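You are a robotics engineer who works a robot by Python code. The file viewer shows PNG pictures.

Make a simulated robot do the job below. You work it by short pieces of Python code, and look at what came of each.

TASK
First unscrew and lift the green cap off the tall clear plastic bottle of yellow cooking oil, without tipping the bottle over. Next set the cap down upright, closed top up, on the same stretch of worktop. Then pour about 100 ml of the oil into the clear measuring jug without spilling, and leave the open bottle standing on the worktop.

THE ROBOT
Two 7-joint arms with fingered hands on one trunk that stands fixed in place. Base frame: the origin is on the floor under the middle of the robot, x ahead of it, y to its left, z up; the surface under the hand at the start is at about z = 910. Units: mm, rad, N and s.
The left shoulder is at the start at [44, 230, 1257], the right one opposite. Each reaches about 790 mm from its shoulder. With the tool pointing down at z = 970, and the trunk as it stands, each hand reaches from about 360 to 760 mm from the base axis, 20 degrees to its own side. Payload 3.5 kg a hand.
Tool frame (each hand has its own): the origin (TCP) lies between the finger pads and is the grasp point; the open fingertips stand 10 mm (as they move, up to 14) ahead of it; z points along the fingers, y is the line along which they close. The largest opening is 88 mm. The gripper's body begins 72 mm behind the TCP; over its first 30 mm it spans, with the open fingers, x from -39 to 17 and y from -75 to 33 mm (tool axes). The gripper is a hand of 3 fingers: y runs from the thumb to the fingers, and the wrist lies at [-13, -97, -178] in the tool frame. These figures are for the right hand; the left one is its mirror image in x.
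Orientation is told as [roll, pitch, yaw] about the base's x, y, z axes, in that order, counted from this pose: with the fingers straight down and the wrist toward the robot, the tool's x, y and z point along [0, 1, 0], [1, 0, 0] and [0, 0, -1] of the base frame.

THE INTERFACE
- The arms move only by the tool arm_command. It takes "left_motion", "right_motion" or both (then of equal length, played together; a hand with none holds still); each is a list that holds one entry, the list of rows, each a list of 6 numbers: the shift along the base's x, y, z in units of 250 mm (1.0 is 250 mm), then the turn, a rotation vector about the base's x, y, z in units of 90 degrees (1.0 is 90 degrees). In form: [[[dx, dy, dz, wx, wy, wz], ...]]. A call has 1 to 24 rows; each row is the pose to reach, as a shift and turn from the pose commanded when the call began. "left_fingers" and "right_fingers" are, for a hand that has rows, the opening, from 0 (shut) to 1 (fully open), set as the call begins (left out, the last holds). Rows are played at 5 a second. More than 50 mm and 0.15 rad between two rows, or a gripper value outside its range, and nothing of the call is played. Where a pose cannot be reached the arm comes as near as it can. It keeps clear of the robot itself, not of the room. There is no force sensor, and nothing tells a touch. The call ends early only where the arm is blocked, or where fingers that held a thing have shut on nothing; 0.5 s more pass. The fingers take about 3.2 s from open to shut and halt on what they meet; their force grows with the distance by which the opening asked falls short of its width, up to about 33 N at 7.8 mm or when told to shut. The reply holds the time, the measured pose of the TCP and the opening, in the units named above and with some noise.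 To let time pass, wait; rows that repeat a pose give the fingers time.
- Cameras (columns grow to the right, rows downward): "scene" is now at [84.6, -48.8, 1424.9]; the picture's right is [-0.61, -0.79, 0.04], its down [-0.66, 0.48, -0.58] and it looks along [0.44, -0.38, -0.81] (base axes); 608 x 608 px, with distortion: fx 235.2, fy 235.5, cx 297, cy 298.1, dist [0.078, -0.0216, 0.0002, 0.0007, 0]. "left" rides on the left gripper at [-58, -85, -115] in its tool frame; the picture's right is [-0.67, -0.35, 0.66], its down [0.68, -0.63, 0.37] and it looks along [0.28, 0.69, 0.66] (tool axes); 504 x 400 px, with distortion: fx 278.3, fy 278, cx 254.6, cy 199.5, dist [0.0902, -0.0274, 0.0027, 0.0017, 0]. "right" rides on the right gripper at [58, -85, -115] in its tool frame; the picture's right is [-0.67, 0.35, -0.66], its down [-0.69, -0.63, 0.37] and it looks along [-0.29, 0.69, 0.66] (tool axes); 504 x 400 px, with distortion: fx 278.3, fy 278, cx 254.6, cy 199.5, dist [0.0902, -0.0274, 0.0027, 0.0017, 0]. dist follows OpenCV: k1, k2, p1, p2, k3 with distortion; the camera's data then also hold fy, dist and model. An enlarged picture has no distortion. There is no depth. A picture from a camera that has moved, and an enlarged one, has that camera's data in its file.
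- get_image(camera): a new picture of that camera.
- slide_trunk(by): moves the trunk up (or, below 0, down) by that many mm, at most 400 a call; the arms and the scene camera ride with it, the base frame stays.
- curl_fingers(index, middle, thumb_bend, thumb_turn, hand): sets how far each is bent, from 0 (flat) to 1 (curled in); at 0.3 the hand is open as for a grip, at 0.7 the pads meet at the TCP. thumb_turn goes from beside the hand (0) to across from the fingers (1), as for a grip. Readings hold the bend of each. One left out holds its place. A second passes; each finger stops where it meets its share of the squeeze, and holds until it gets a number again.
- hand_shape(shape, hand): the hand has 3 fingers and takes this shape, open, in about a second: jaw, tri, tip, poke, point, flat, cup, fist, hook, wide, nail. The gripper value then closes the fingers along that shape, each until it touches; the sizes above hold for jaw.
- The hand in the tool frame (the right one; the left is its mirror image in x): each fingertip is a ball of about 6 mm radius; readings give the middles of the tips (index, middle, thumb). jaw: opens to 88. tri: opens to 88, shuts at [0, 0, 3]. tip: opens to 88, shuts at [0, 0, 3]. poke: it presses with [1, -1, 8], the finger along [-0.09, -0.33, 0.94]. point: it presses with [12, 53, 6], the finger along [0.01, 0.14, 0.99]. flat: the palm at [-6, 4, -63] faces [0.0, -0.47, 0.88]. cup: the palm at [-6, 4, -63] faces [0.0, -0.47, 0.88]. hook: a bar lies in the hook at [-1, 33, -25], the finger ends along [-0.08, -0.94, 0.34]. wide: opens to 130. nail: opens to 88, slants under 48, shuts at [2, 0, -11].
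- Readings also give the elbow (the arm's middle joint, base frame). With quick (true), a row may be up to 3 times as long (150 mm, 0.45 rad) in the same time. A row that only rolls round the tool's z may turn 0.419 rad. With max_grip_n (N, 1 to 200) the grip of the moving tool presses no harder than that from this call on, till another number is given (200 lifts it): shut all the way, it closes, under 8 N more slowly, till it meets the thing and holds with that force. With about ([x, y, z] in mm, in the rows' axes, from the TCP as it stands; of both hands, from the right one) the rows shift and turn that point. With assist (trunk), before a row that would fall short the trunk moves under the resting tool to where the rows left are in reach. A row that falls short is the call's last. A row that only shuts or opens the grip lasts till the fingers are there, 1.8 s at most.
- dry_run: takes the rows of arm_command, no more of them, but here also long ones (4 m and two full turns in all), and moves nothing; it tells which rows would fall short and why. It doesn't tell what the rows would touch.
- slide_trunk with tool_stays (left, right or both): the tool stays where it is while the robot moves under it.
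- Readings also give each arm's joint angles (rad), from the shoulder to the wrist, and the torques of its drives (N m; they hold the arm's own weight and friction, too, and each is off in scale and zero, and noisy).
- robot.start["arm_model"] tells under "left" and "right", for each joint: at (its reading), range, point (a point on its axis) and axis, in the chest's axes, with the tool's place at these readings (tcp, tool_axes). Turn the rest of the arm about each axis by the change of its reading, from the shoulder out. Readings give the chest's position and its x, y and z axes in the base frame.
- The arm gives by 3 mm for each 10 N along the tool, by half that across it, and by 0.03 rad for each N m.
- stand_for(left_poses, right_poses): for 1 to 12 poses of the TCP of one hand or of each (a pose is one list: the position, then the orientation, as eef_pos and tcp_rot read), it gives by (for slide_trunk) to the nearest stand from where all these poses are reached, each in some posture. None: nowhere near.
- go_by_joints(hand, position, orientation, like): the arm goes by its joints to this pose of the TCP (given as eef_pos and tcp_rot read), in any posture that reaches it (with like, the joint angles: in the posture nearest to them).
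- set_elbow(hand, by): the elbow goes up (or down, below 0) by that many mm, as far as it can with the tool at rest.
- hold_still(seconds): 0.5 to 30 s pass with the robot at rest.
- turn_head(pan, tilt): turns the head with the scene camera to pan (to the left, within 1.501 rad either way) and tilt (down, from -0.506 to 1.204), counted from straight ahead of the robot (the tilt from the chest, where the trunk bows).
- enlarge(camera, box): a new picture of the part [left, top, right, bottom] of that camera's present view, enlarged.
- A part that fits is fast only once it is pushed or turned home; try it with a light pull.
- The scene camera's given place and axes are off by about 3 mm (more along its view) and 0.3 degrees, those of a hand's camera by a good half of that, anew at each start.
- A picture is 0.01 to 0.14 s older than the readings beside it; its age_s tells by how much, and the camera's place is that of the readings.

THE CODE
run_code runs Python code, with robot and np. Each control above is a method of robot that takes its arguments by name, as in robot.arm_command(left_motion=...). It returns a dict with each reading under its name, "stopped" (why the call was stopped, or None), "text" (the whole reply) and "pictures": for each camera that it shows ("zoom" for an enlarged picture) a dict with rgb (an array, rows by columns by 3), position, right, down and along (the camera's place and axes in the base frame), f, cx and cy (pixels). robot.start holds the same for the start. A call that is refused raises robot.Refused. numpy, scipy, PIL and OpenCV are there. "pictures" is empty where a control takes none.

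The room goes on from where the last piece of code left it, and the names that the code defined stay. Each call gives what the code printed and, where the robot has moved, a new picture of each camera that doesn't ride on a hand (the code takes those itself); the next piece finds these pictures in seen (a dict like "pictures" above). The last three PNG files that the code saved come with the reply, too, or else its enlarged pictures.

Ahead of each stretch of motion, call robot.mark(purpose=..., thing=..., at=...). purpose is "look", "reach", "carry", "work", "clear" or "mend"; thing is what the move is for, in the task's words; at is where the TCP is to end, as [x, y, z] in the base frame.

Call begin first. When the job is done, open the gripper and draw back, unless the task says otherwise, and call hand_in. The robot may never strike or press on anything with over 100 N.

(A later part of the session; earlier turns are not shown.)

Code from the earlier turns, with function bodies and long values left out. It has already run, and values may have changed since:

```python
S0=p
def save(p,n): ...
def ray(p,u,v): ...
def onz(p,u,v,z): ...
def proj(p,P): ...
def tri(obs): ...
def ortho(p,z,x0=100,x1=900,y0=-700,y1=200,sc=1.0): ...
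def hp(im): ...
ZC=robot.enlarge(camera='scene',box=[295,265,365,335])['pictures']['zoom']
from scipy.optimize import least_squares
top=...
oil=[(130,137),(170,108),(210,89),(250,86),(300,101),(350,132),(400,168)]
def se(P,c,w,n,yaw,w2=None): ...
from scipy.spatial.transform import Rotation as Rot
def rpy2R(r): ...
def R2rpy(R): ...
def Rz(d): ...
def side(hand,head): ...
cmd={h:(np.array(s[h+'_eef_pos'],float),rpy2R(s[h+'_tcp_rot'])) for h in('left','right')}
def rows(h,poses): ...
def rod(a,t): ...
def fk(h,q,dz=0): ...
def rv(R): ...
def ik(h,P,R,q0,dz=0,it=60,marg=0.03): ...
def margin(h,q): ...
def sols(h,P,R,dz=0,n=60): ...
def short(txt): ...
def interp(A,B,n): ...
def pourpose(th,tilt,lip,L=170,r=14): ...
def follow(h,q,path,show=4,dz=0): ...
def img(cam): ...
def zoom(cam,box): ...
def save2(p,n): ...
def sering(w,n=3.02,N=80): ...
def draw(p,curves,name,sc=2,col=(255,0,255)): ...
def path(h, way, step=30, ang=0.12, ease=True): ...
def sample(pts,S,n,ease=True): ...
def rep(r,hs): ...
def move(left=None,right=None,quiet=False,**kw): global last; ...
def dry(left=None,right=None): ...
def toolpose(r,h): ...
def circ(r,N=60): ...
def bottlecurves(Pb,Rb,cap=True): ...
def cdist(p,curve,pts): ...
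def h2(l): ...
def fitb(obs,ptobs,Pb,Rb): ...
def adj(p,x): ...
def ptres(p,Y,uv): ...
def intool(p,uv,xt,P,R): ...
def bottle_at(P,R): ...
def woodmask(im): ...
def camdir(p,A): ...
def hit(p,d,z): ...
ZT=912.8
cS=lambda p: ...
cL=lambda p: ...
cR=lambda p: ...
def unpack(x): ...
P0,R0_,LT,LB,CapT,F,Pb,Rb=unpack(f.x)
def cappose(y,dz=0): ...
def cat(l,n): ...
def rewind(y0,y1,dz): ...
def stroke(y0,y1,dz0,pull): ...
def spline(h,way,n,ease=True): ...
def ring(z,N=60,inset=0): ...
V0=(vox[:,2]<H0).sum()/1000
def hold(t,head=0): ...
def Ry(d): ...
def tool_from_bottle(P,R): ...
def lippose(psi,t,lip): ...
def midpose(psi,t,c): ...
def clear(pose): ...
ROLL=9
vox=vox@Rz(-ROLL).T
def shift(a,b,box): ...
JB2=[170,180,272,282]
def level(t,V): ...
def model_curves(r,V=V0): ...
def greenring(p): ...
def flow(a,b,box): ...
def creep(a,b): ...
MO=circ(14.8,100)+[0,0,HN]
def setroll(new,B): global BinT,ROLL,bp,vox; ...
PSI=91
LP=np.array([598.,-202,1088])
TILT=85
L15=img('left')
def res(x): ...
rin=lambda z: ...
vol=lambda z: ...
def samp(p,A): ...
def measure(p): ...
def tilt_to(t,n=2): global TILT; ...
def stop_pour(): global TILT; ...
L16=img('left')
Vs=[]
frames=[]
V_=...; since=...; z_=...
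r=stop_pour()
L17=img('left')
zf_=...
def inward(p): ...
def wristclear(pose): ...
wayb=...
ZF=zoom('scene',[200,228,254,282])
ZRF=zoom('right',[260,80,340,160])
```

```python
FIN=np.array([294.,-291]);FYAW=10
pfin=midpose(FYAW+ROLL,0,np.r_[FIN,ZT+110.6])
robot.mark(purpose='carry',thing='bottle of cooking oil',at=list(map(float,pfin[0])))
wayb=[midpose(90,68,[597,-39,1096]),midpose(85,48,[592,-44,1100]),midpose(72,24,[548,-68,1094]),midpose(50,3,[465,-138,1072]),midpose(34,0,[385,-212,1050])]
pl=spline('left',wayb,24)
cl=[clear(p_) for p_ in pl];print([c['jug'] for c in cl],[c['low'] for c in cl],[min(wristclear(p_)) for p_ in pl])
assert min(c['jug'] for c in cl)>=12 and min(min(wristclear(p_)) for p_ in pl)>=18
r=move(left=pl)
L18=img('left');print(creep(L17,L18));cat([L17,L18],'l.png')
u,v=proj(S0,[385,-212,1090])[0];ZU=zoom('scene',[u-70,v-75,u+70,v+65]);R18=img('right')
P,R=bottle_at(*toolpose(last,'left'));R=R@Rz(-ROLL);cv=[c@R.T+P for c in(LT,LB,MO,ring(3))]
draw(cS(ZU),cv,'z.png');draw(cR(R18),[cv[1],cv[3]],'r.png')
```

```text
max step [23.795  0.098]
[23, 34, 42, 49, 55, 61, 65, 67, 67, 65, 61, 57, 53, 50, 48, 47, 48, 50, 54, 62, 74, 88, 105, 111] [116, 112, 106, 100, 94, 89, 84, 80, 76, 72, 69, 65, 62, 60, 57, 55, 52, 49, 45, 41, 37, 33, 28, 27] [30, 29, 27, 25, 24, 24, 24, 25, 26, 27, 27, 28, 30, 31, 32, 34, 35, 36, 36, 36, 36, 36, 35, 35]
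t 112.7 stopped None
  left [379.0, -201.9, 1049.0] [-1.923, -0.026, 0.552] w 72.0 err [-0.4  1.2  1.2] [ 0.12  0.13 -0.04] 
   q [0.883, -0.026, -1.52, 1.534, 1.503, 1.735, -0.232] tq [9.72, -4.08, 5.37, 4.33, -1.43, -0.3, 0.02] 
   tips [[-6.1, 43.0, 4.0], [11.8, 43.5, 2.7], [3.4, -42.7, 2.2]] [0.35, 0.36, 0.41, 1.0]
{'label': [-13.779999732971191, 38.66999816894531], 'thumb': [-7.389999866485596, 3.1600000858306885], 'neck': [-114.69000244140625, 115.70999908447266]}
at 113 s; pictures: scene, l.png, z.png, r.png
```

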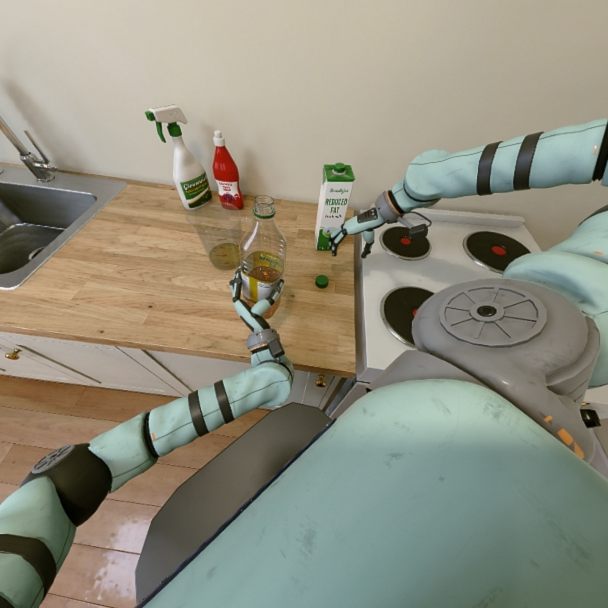

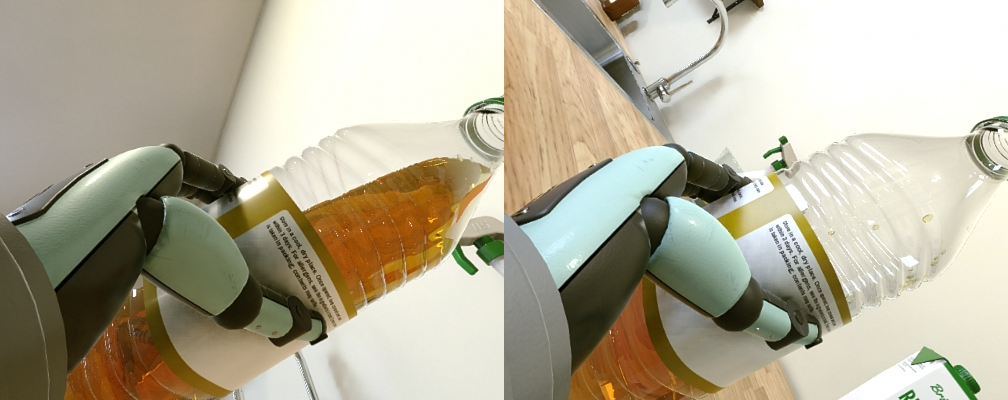

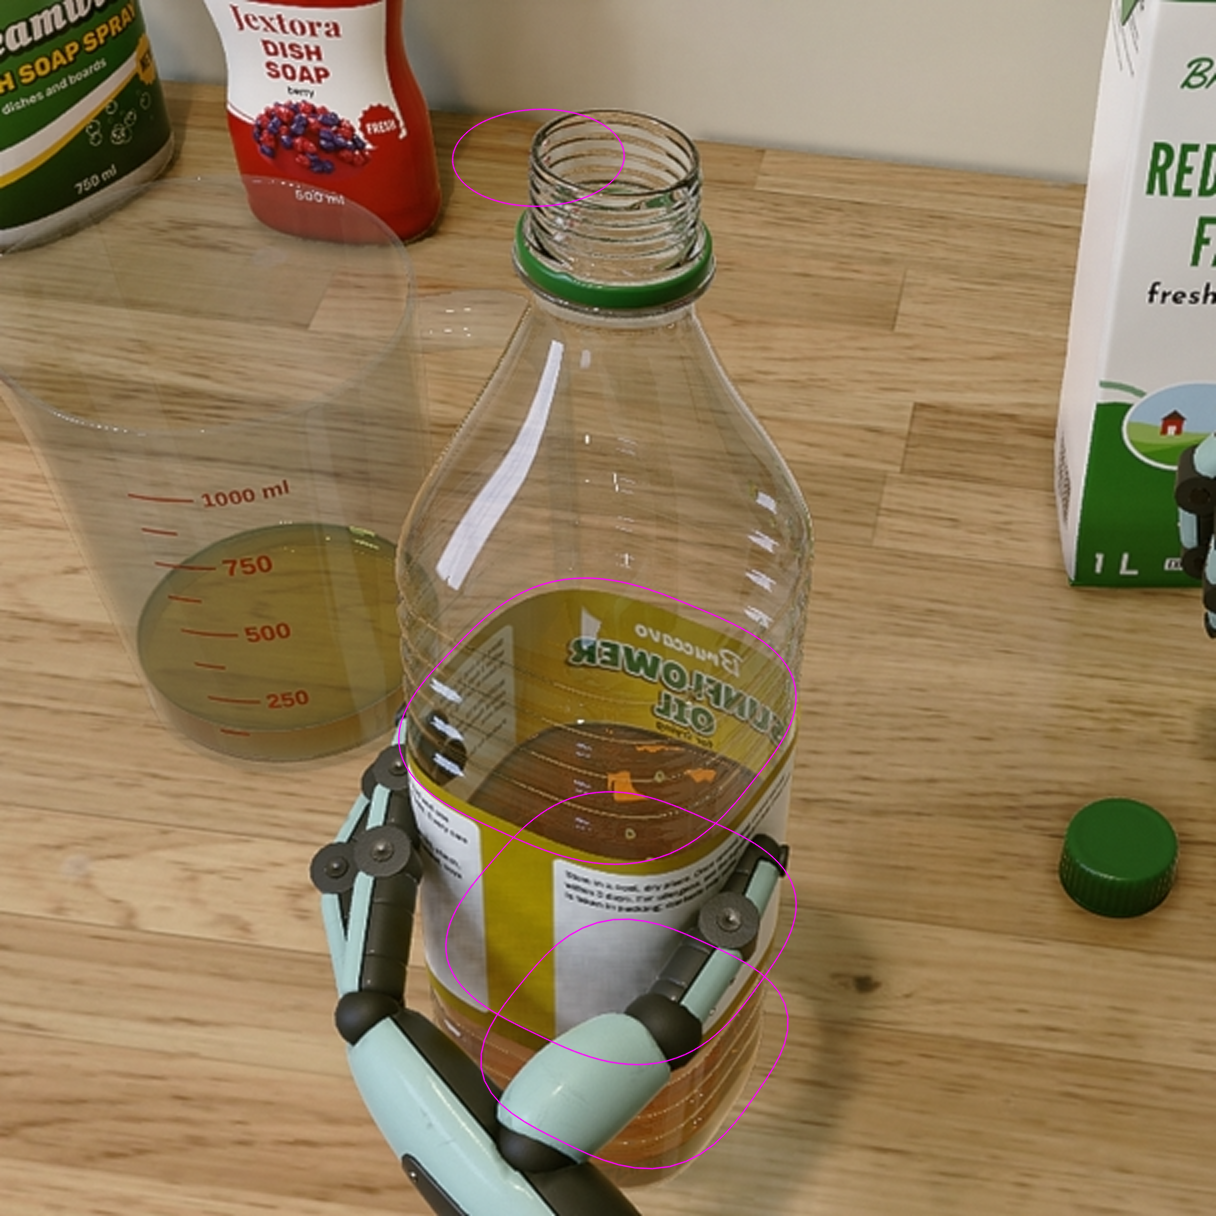

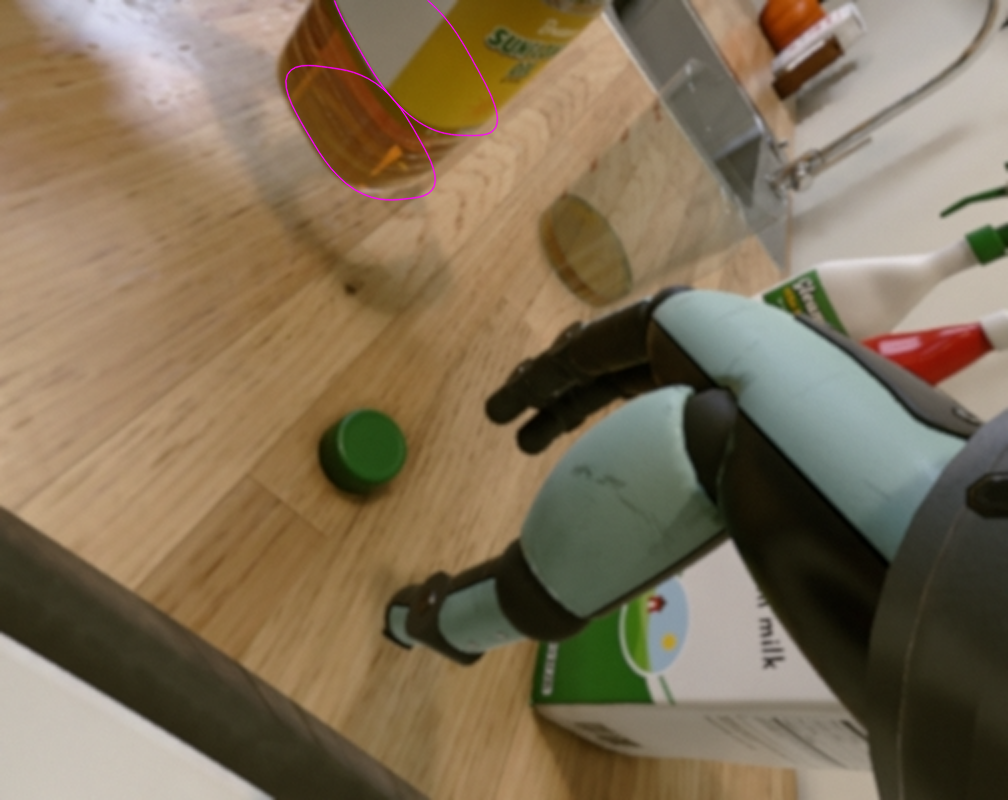

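```python
obs=[(cS(ZU),LT,h2([(410,762),(450,795),(520,835),(580,858),(640,862),(700,835),(750,785),(790,730),(450,660),(510,607),(580,588),(660,602),(740,630)])),(cS(ZU),LB,h2([(430,985),(470,1018),(540,1052),(720,1030),(755,985)])),
(cS(ZU),MO,h2([(530,160),(560,122),(615,110),(670,122),(699,160),(670,196),(615,209),(560,198)])),
(cR(R18),LB,h2([(335,10),(365,75),(400,112),(440,131),(475,127)]))]
Pb3,Rb3,e=fitb(obs,[(cS(ZU),F,h2((568,874))),(cL(L18),F,(787-504,221))],P,R)
Pt,Rt=toolpose(last,'left')
print(e,Pb3,'axis',Rb3[:,2],'tilt',np.degrees(np.arccos(Rb3[2,2])));print('tcp in bottle',Rb3.T@(Pt-Pb3),'\n',Rt.T@Rb3)
cv=[c@Rb3.T+Pb3 for c in(LT,LB,MO,ring(3))]
def oilring(h):
    c=sering(39.5,N=150);c[:,2]=h-(c[:,0]*Rb3[2,0]+c[:,1]*Rb3[2,1])/Rb3[2,2];return c@Rb3.T+Pb3
fo=least_squares(lambda x:cdist(cS(ZU),oilring(x[0]),h2([(490,772),(540,733),(600,722),(670,735),(740,765)])),[92]);print('oil h',fo.x,'poured',V0-(vox[:,2]<fo.x[0]).sum()/1000)
draw(cS(ZU),cv+[oilring(fo.x[0])],'z.png');draw(cR(R18),[cv[1],cv[3]],'r.png');draw(cL(L18),cv[:2]+[circ(19)+[0,0,250]@np.eye(3)*0+0 for _ in ()],'l.png')
```

```text
1.5362449135360394 [ 387.4   -199.636  937.731] axis [-0.016 -0.093  0.996] tilt 5.392166487276193
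tcp in bottle [ -2.068  10.21  111.122] 
 [[-0.007 -0.412 -0.911]
 [ 0.997  0.064 -0.036]
 [ 0.074 -0.909  0.41 ]]
oil h [88.808] poured 121.64600000000002
at 113 s; pictures: z.png, r.png, l.png
```

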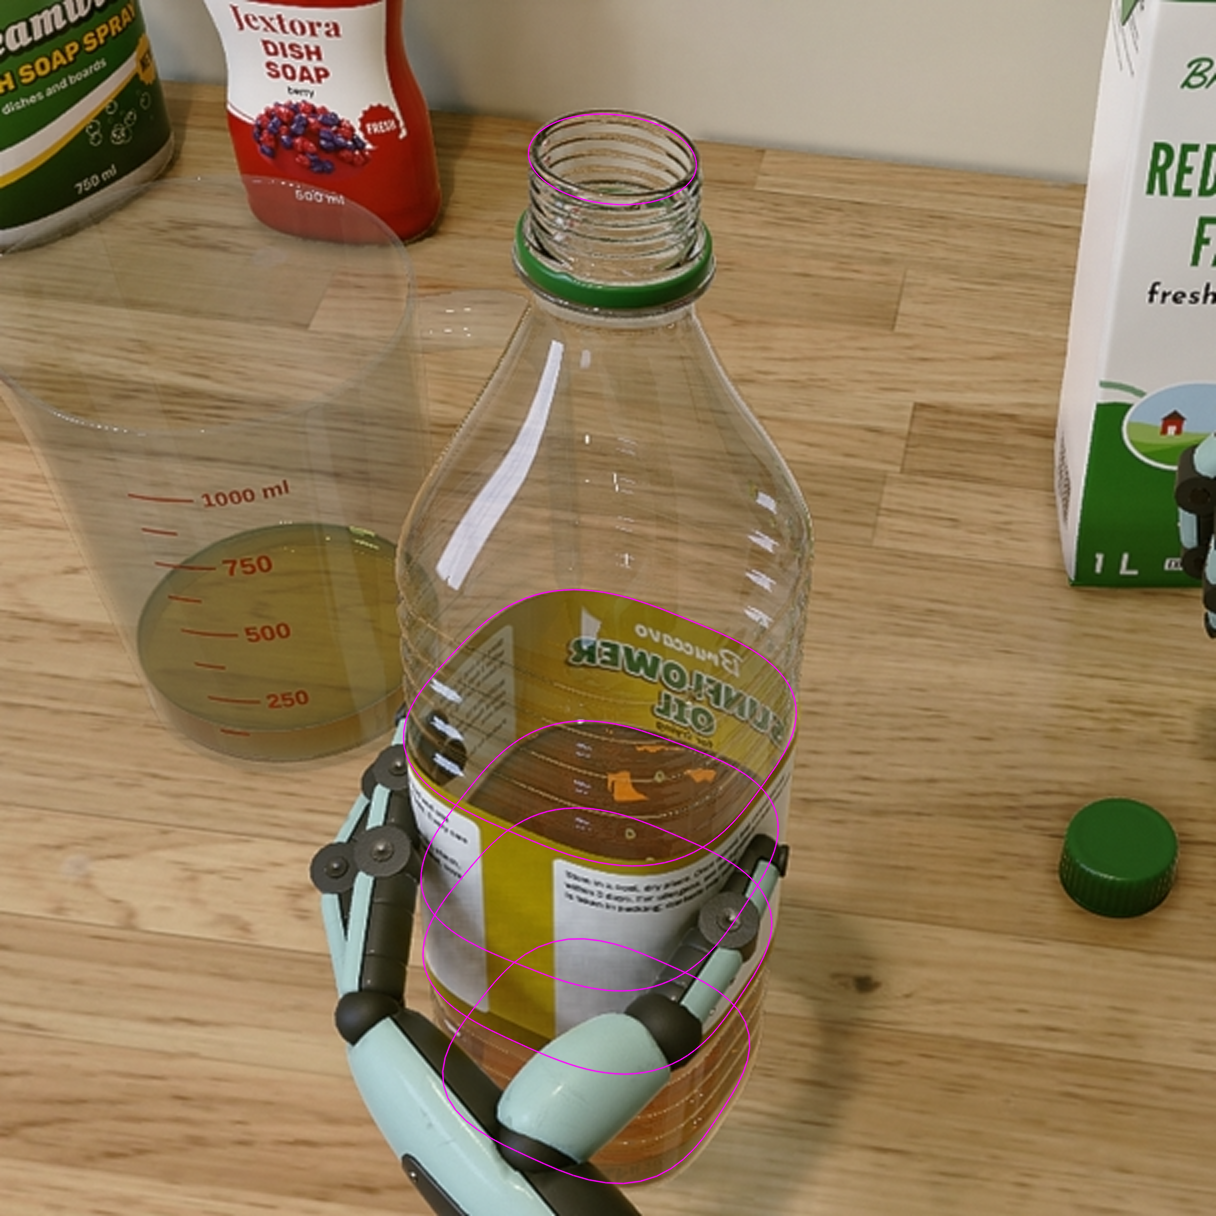

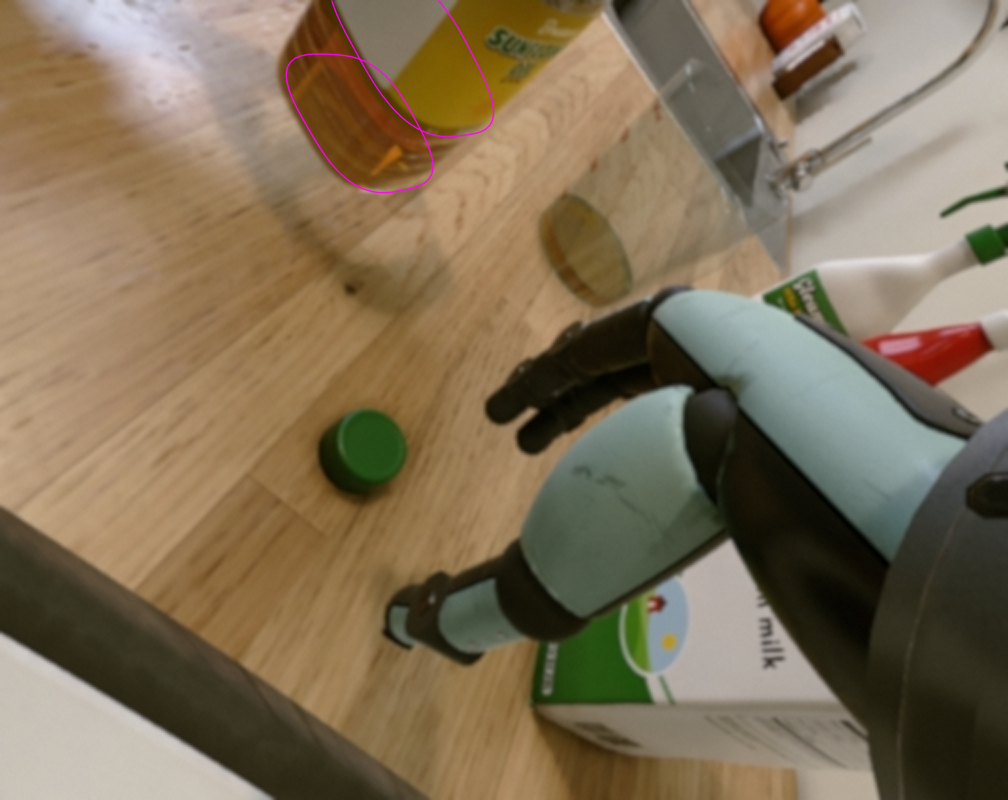

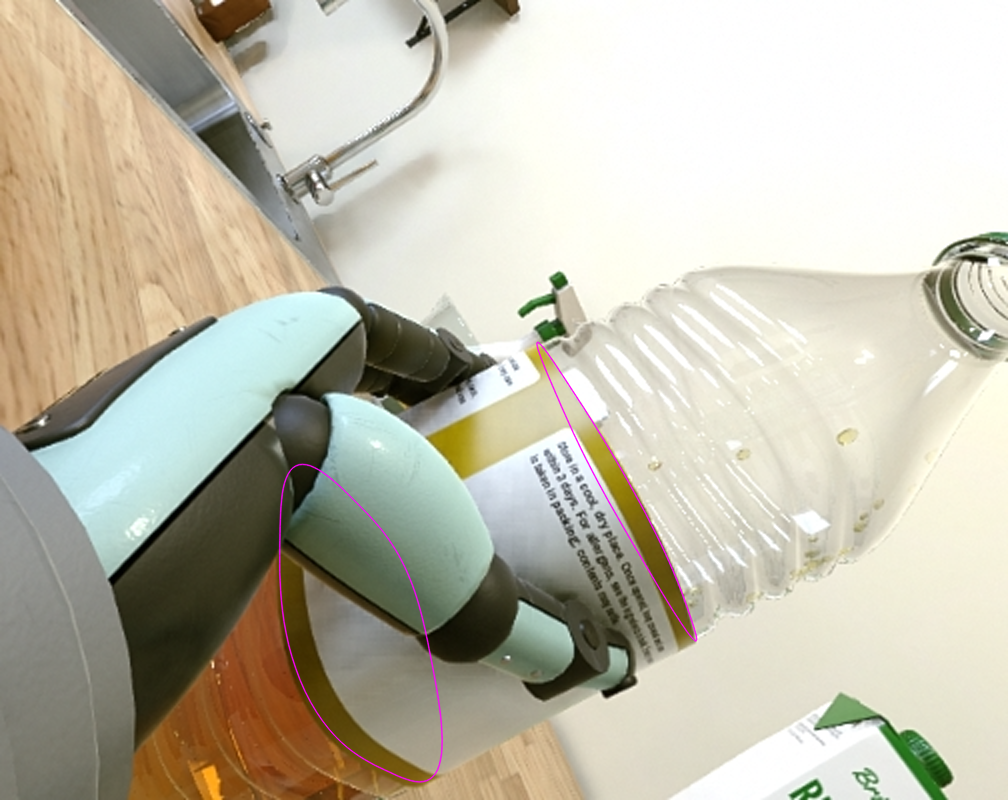

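```python
BinT2=(Rt.T@(Pb3-Pt),Rt.T@Rb3);setroll(0,BinT2)
Rf=Rz(FYAW)@Rot.from_euler('x',1.5,degrees=True).as_matrix()
pf=tool_from_bottle(np.r_[FIN,ZT],Rf);print(pf[0],R2rpy(pf[1]),wristclear(pf))
pl=path('left',[(pf[0]+[0,0,14],pf[1])],step=14)+[(pf[0]+[0,0,d],pf[1]) for d in(9,5,2,0,-1.5)]
t=robot.dry_run(left_motion=rows('left',pl))['text'];print(t);assert not short(t)[0]
r=move(left=pl)
L19=img('left');cat([L18,L19],'l.png');BB=[255,205,395,345];ZV=zoom('scene',BB);R19=img('right')
P,R=bottle_at(*toolpose(last,'left'));cv=[c@R.T+P for c in(LT,LB,MO,ring(3))]
draw(cS(ZV),cv,'z.png');save2(R19,'r.png')
```

```text
[ 290.696 -284.172 1024.151] [-1.967  0.035  0.24 ] [30, 13]
every row is in reach
left fingertips at the last pose, as now bent (base frame): [[333.0, -275.0, 1028.0], [334.0, -281.0, 1012.0], [251.0, -298.0, 1021.0]]
t 116.1 stopped None
  left [290.1, -282.4, 1024.2] [-1.967, 0.025, 0.242] w 73.2 err [-0.6  1.8  1.5] [ 0.15 -0.53  0.12] 
   q [0.799, -0.208, -1.62, 1.356, 1.491, 1.468, 0.072] tq [6.41, -5.62, 3.1, 2.96, 0.1, -0.07, -0.05] 
   tips [[-6.2, 43.6, 3.2], [10.1, 41.8, 2.3], [0.9, -41.9, 2.1]] [0.34, 0.37, 0.41, 0.99]
at 116 s; pictures: scene, l.png, z.png, r.png
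```

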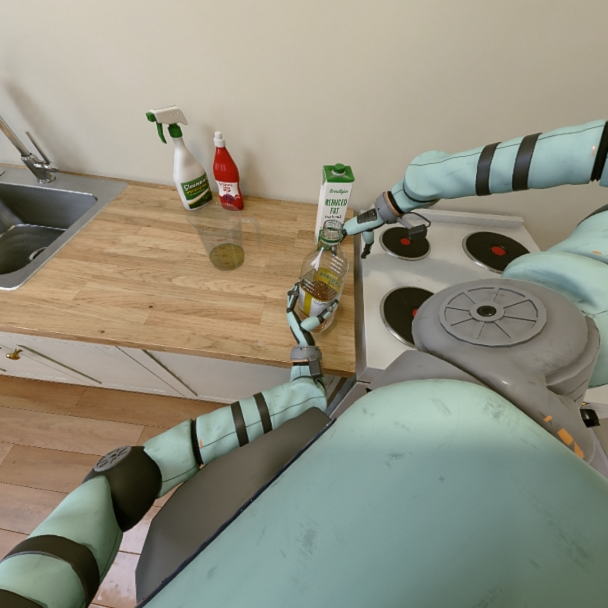

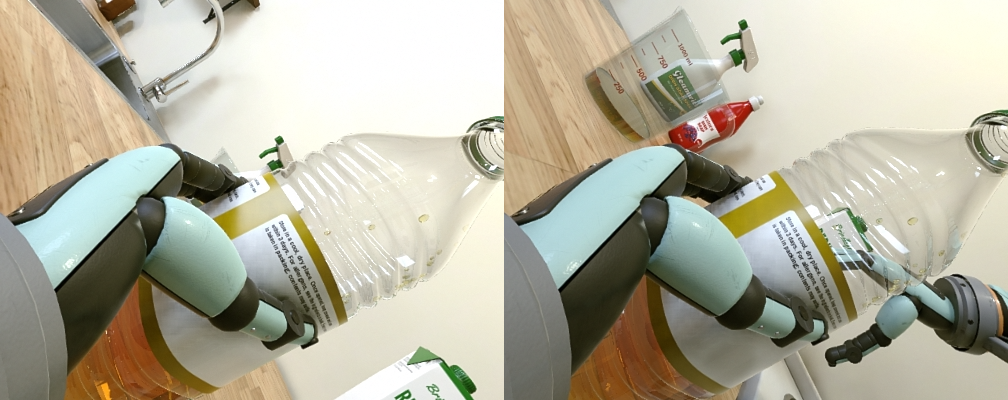

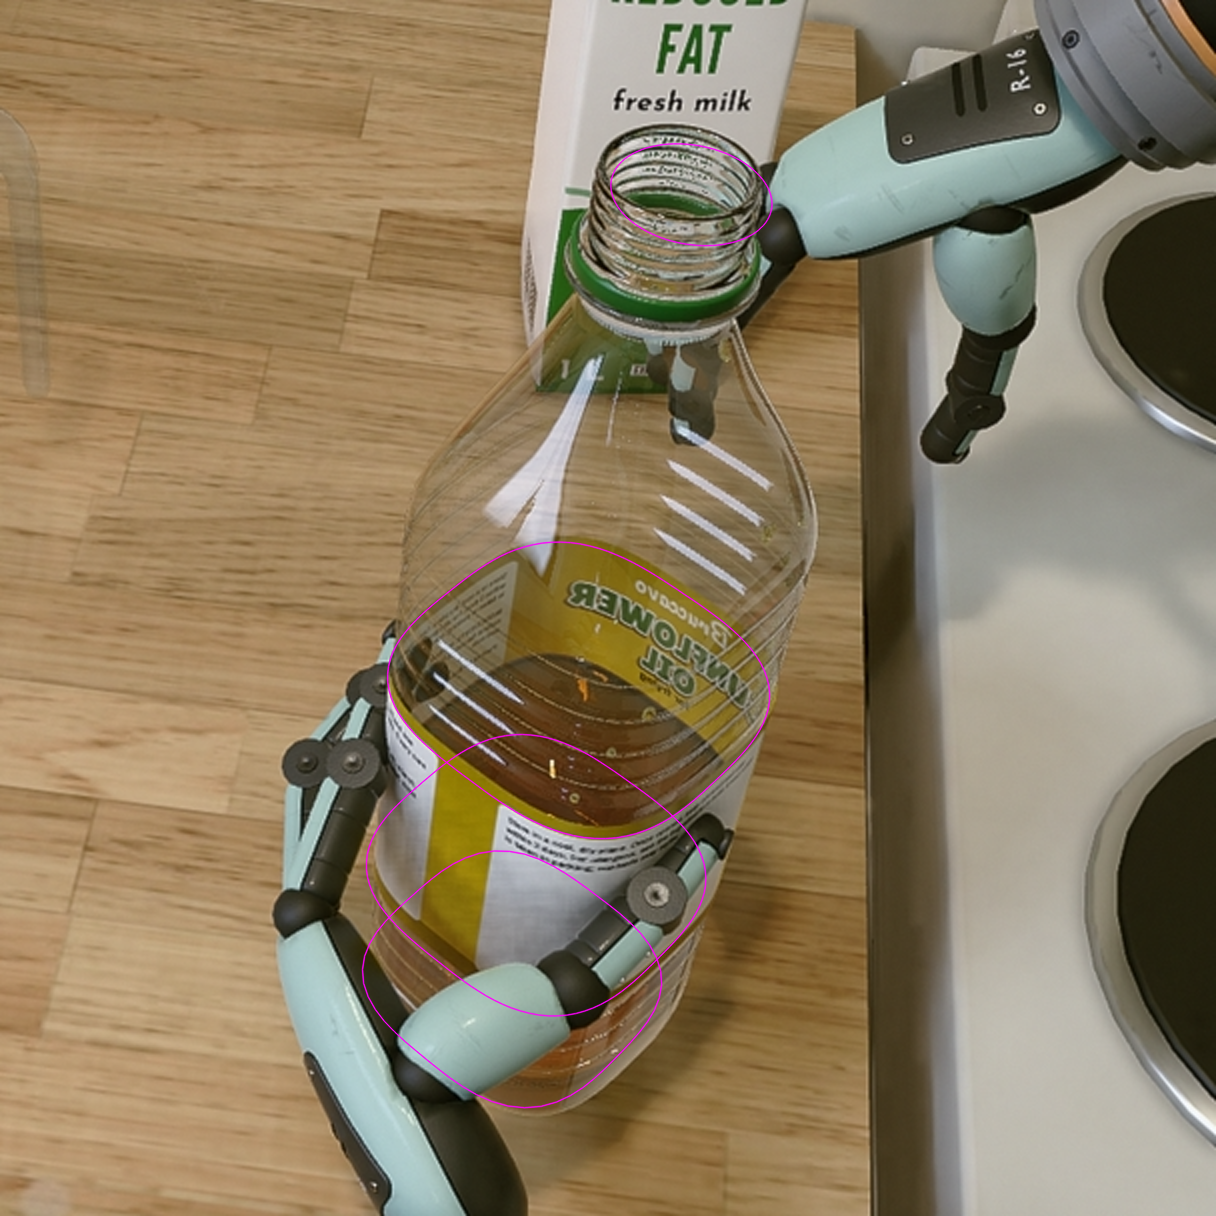

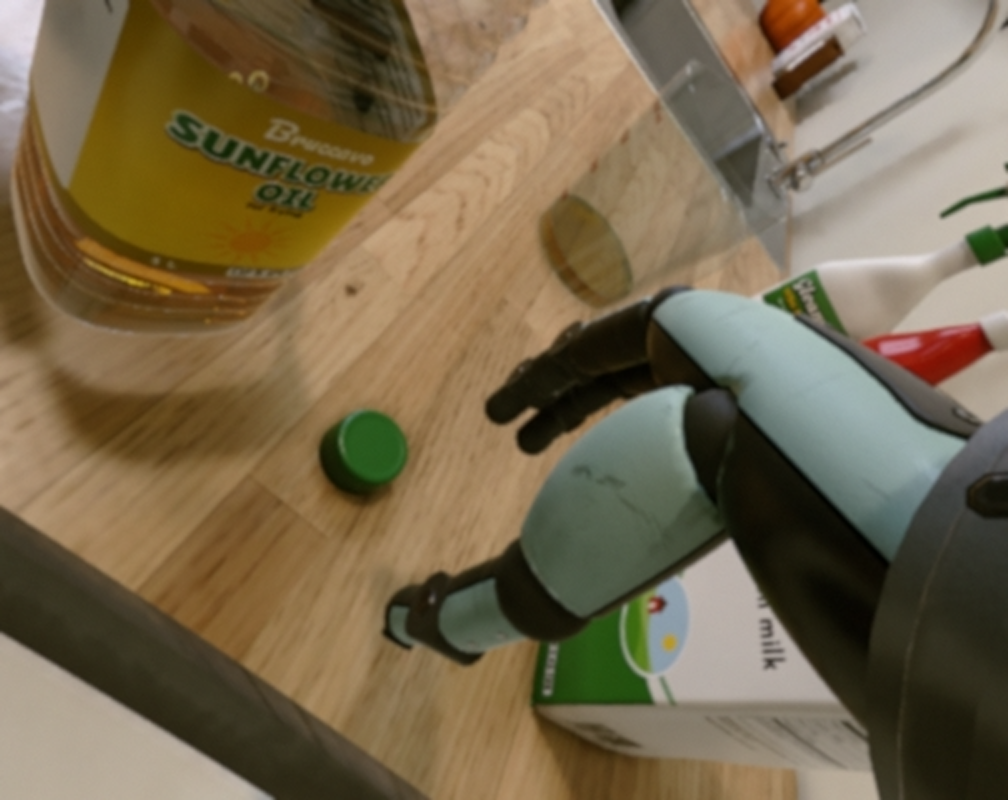

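```python
P,R=cmd['left'];hd=np.degrees(np.arctan2(R[1,2],R[0,2]));bk=-np.array([np.cos(np.radians(hd)),np.sin(np.radians(hd)),0]);print(hd)
END=P+135*bk+[30,0,55]
robot.mark(purpose='clear',thing='bottle of cooking oil',at=list(map(float,END)))
Rmid=interp((P,R),(P,side('left',hd)),3)[0][1]
pl=spline('left',[(P+55*bk+[0,0,14],Rmid),(END,side('left',hd))],9)
print([min(wristclear(p_)) for p_ in pl])
t=robot.dry_run(left_motion=rows('left',pl))['text'];print(t);assert not short(t)[0]
r=move(left=[cmd['left']],left_fingers=1.0)
assert r['left_grip_width']>105
r=move(left=pl)
ZE=zoom('scene',[170,170,390,390]);ZB2=zoom('scene',[272,217,392,337]);L20=img('left')
save2(ZE,'z.png');save2(ZB2,'zb.png');save2(L20,'l.png')
```

```text
-75.42560866921784
max step [20.031  0.055]
[17, 33, 52, 70, 89, 107, 126, 143, 149]
every row is in reach
left fingertips at the last pose, as now bent (base frame): [[330.0, -146.0, 1084.0], [328.0, -146.0, 1068.0], [246.0, -166.0, 1077.0]]
t 117.6 stopped None
  left [290.6, -284.4, 1022.6] [-1.967, 0.032, 0.241] w 129.0 err [-0.1 -0.2 -0.1] [ 0.06 -0.14  0.06] 
   q [0.798, -0.208, -1.621, 1.354, 1.492, 1.468, 0.077] tq [6.76, -5.25, 3.76, 3.59, -0.5, 0.02, -0.09] 
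   tips [[-6.0, 70.3, -13.9], [8.9, 70.9, -11.1], [0.1, -71.6, -13.1]] [0.13, 0.15, 0.0, 1.0]
t 119.9 stopped None
  left [285.9, -153.8, 1078.1] [-1.57, 0.0, 0.253] w 129.6 err [-0.8 -0.3  0.4] [ 0.04  0.01 -0.08] 
   q [0.794, 0.25, -1.48, 2.236, 1.92, 1.6, -0.778] tq [6.84, -0.66, 3.58, 3.42, -0.62, -0.26, -0.07] 
   tips [[-6.0, 70.3, -13.9], [8.9, 70.9, -11.1], [0.1, -71.6, -13.1]] [0.13, 0.15, 0.0, 1.0]
at 120 s; pictures: scene, z.png, zb.png, l.png
```

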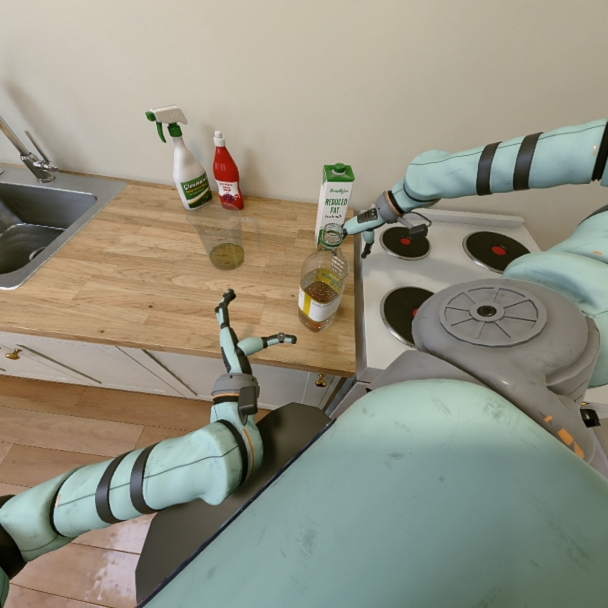

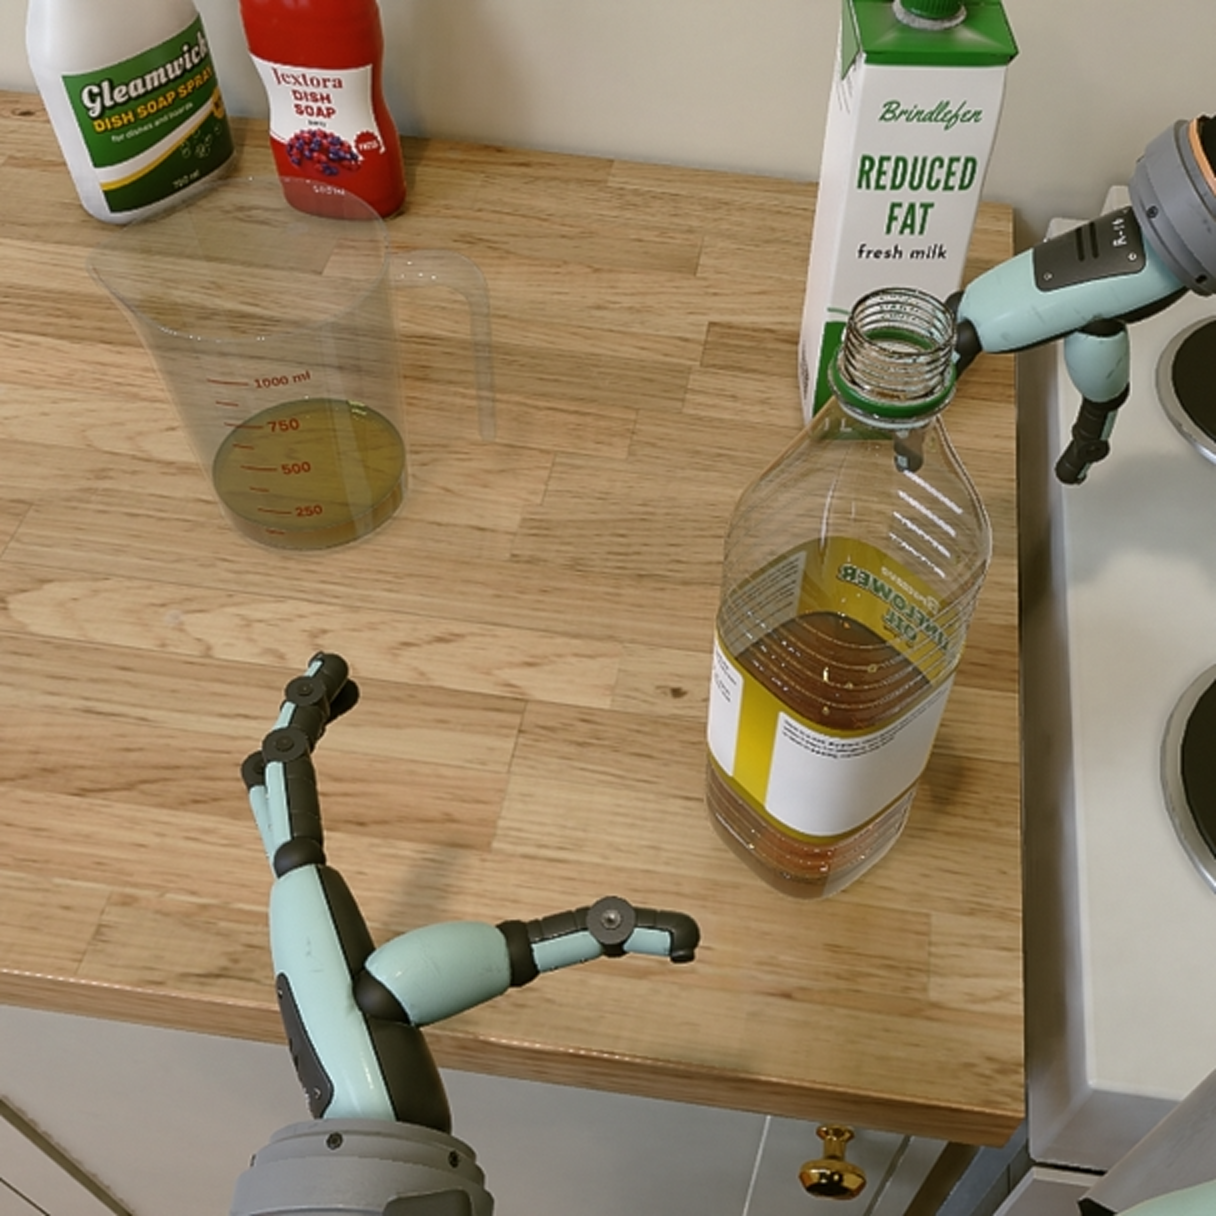

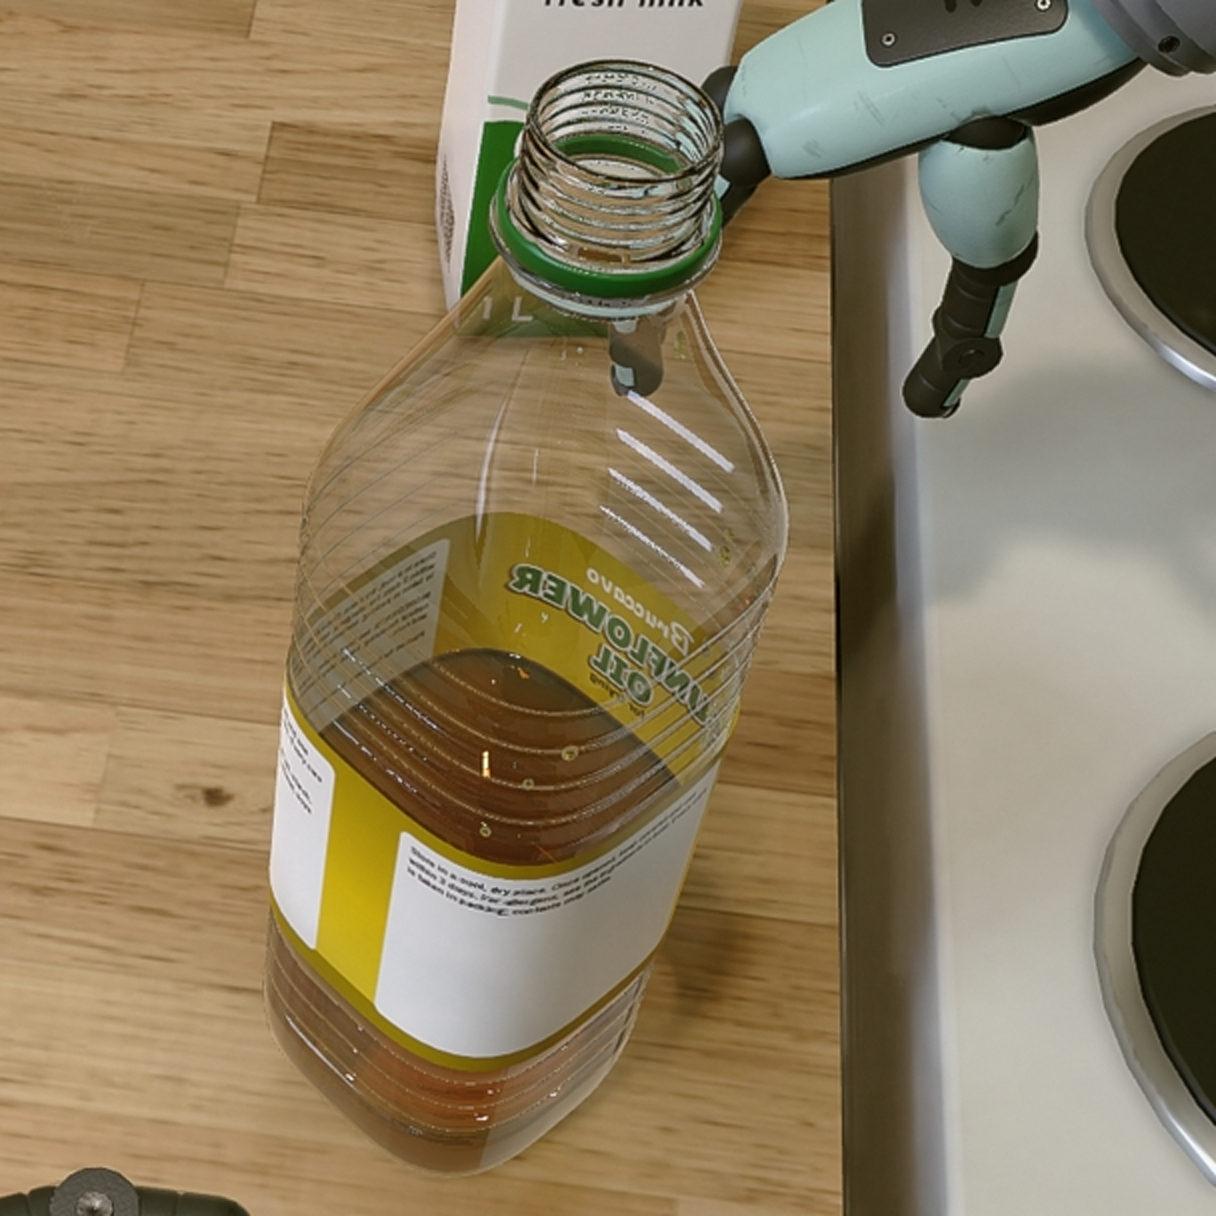

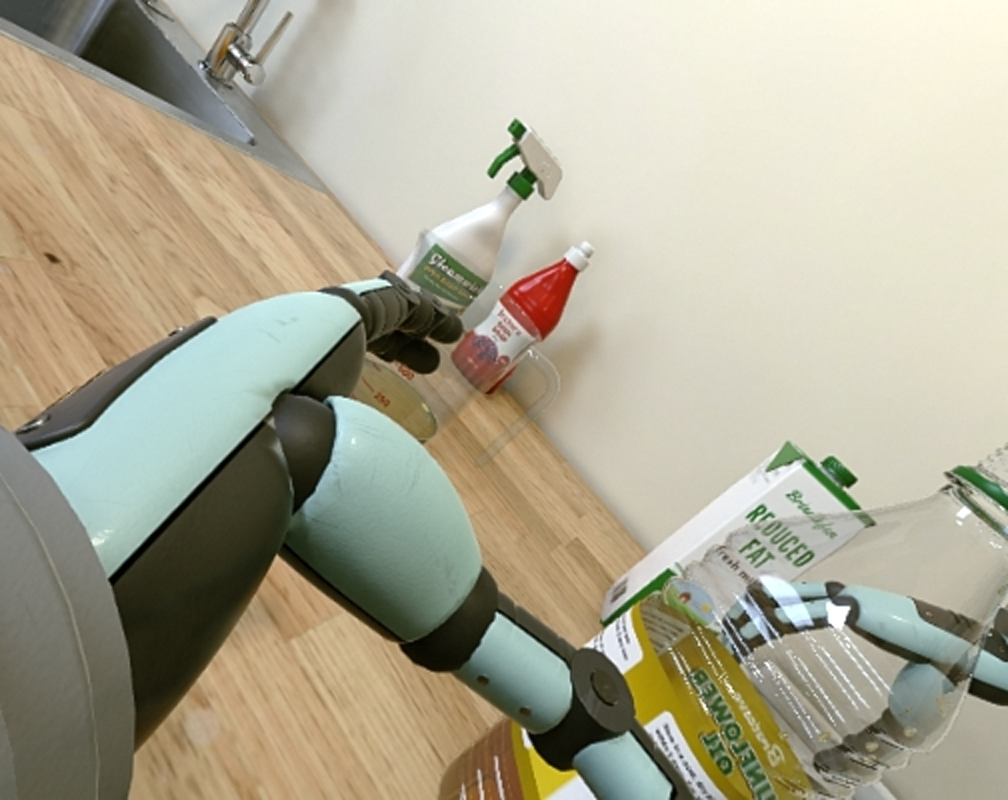

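```python
def upfit(p,top_,oil_):
    f=least_squares(lambda x:np.r_[cdist(p,LT@Rz(x[2]).T+[x[0],x[1],ZT],top_),cdist(p,(sering(39.7,N=150)+[0,0,x[3]])@Rz(x[2]).T+[x[0],x[1],ZT],oil_)],[290,-295,8,100]);return f.x
a_=upfit(cS(ZC),top,oil)
b_=upfit(cS(ZB2),h2([(286,680),(320,735),(400,805),(470,853),(530,866),(600,850),(680,790),(360,572),(430,532),(500,513),(570,531),(650,585)]),h2([(350,710),(410,670),(450,651),(490,648),(540,665),(600,705),(650,752)]))
print(a_,b_,'poured ml',((vox[:,2]<a_[3]).sum()-(vox[:,2]<b_[3]).sum())/1000,'jug at meniscus',measure(zoom('scene',JB2))[0])
save2(img('right'),'r.png');save2(zoom('scene',[90,190,290,390]),'z.png')
```

```text
[ 288.528 -300.102    6.69   110.221] [ 291.276 -293.021    5.564   88.822] poured ml 116.163 jug at meniscus 92.66396320479193
at 120 s; pictures: r.png, z.png
```

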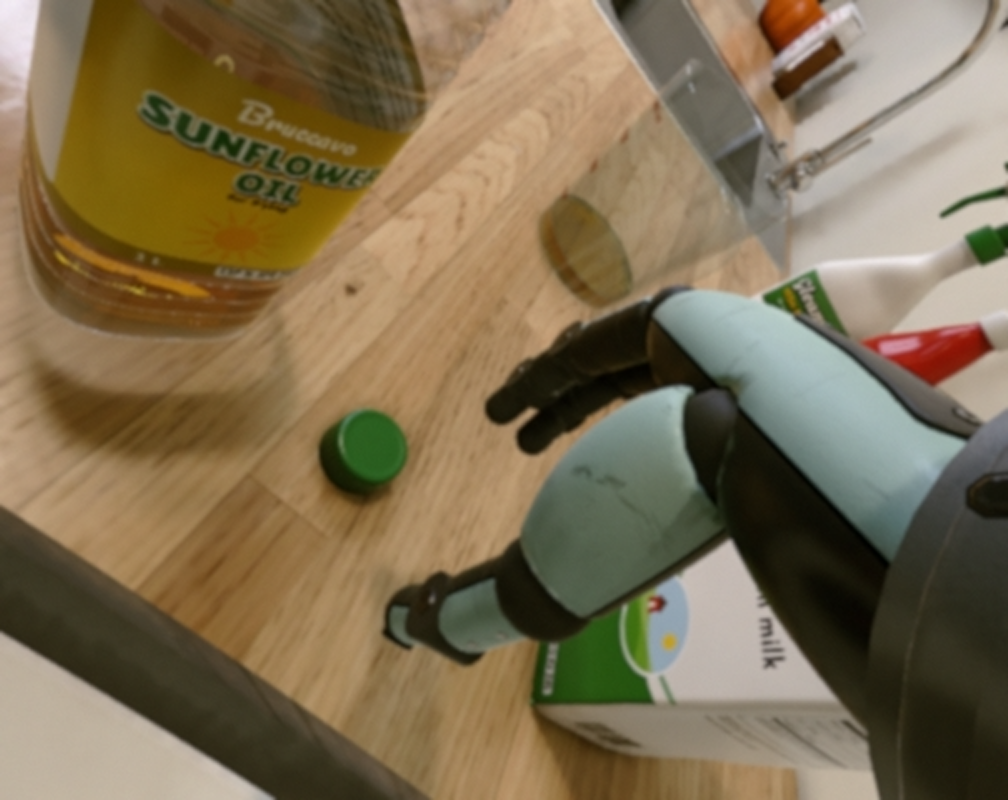

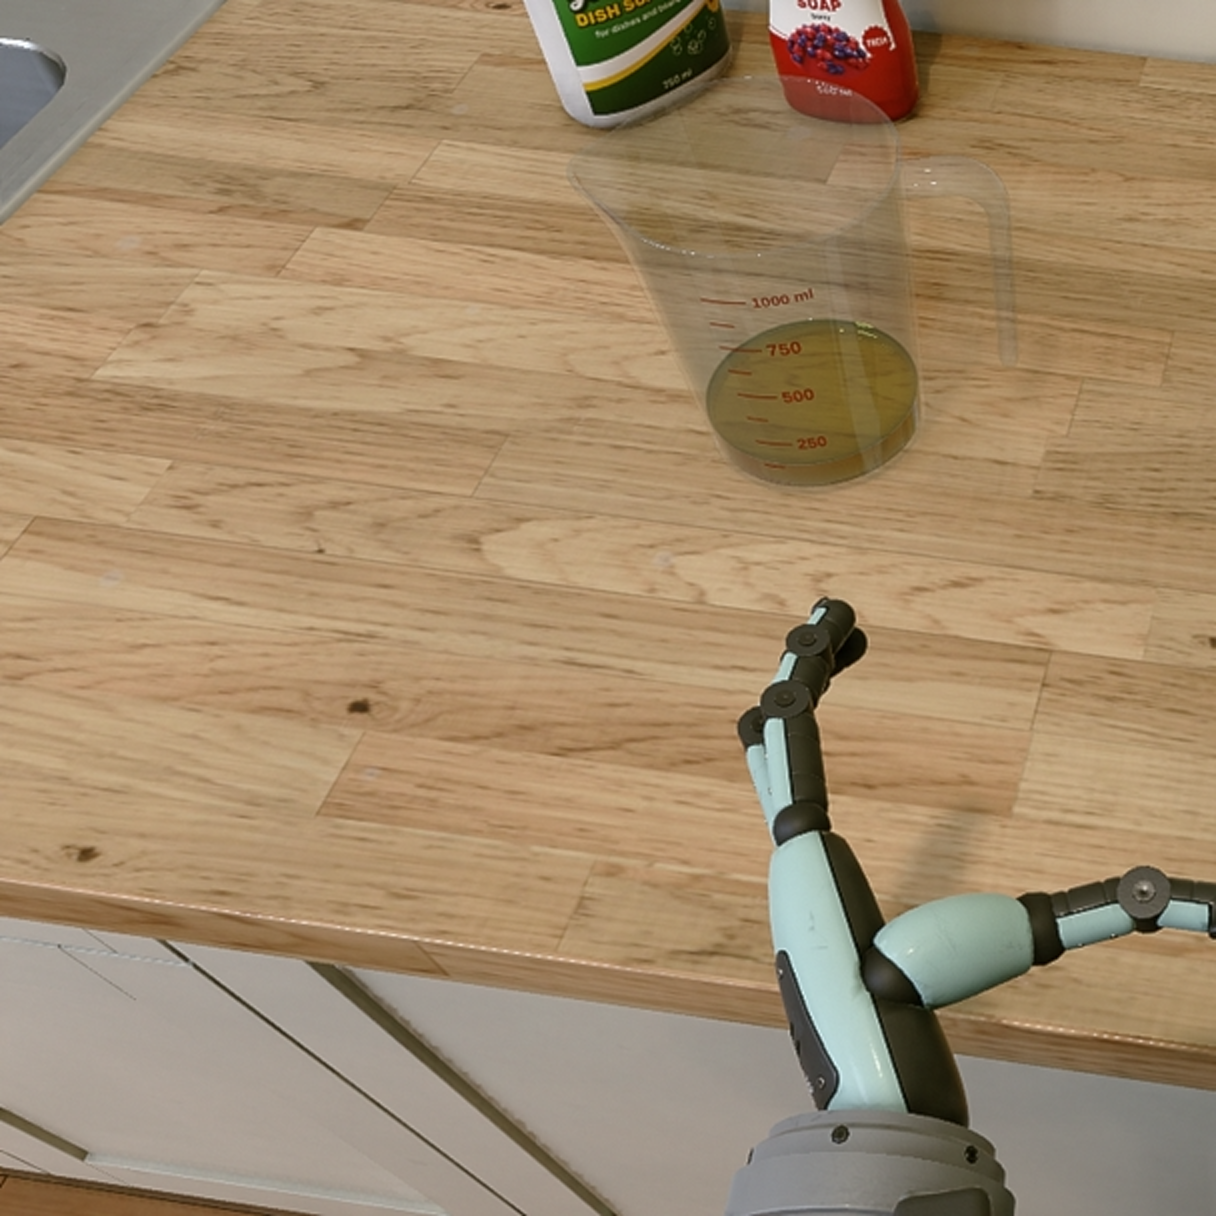

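Request:
hand_in()

```text
Handed in.
```

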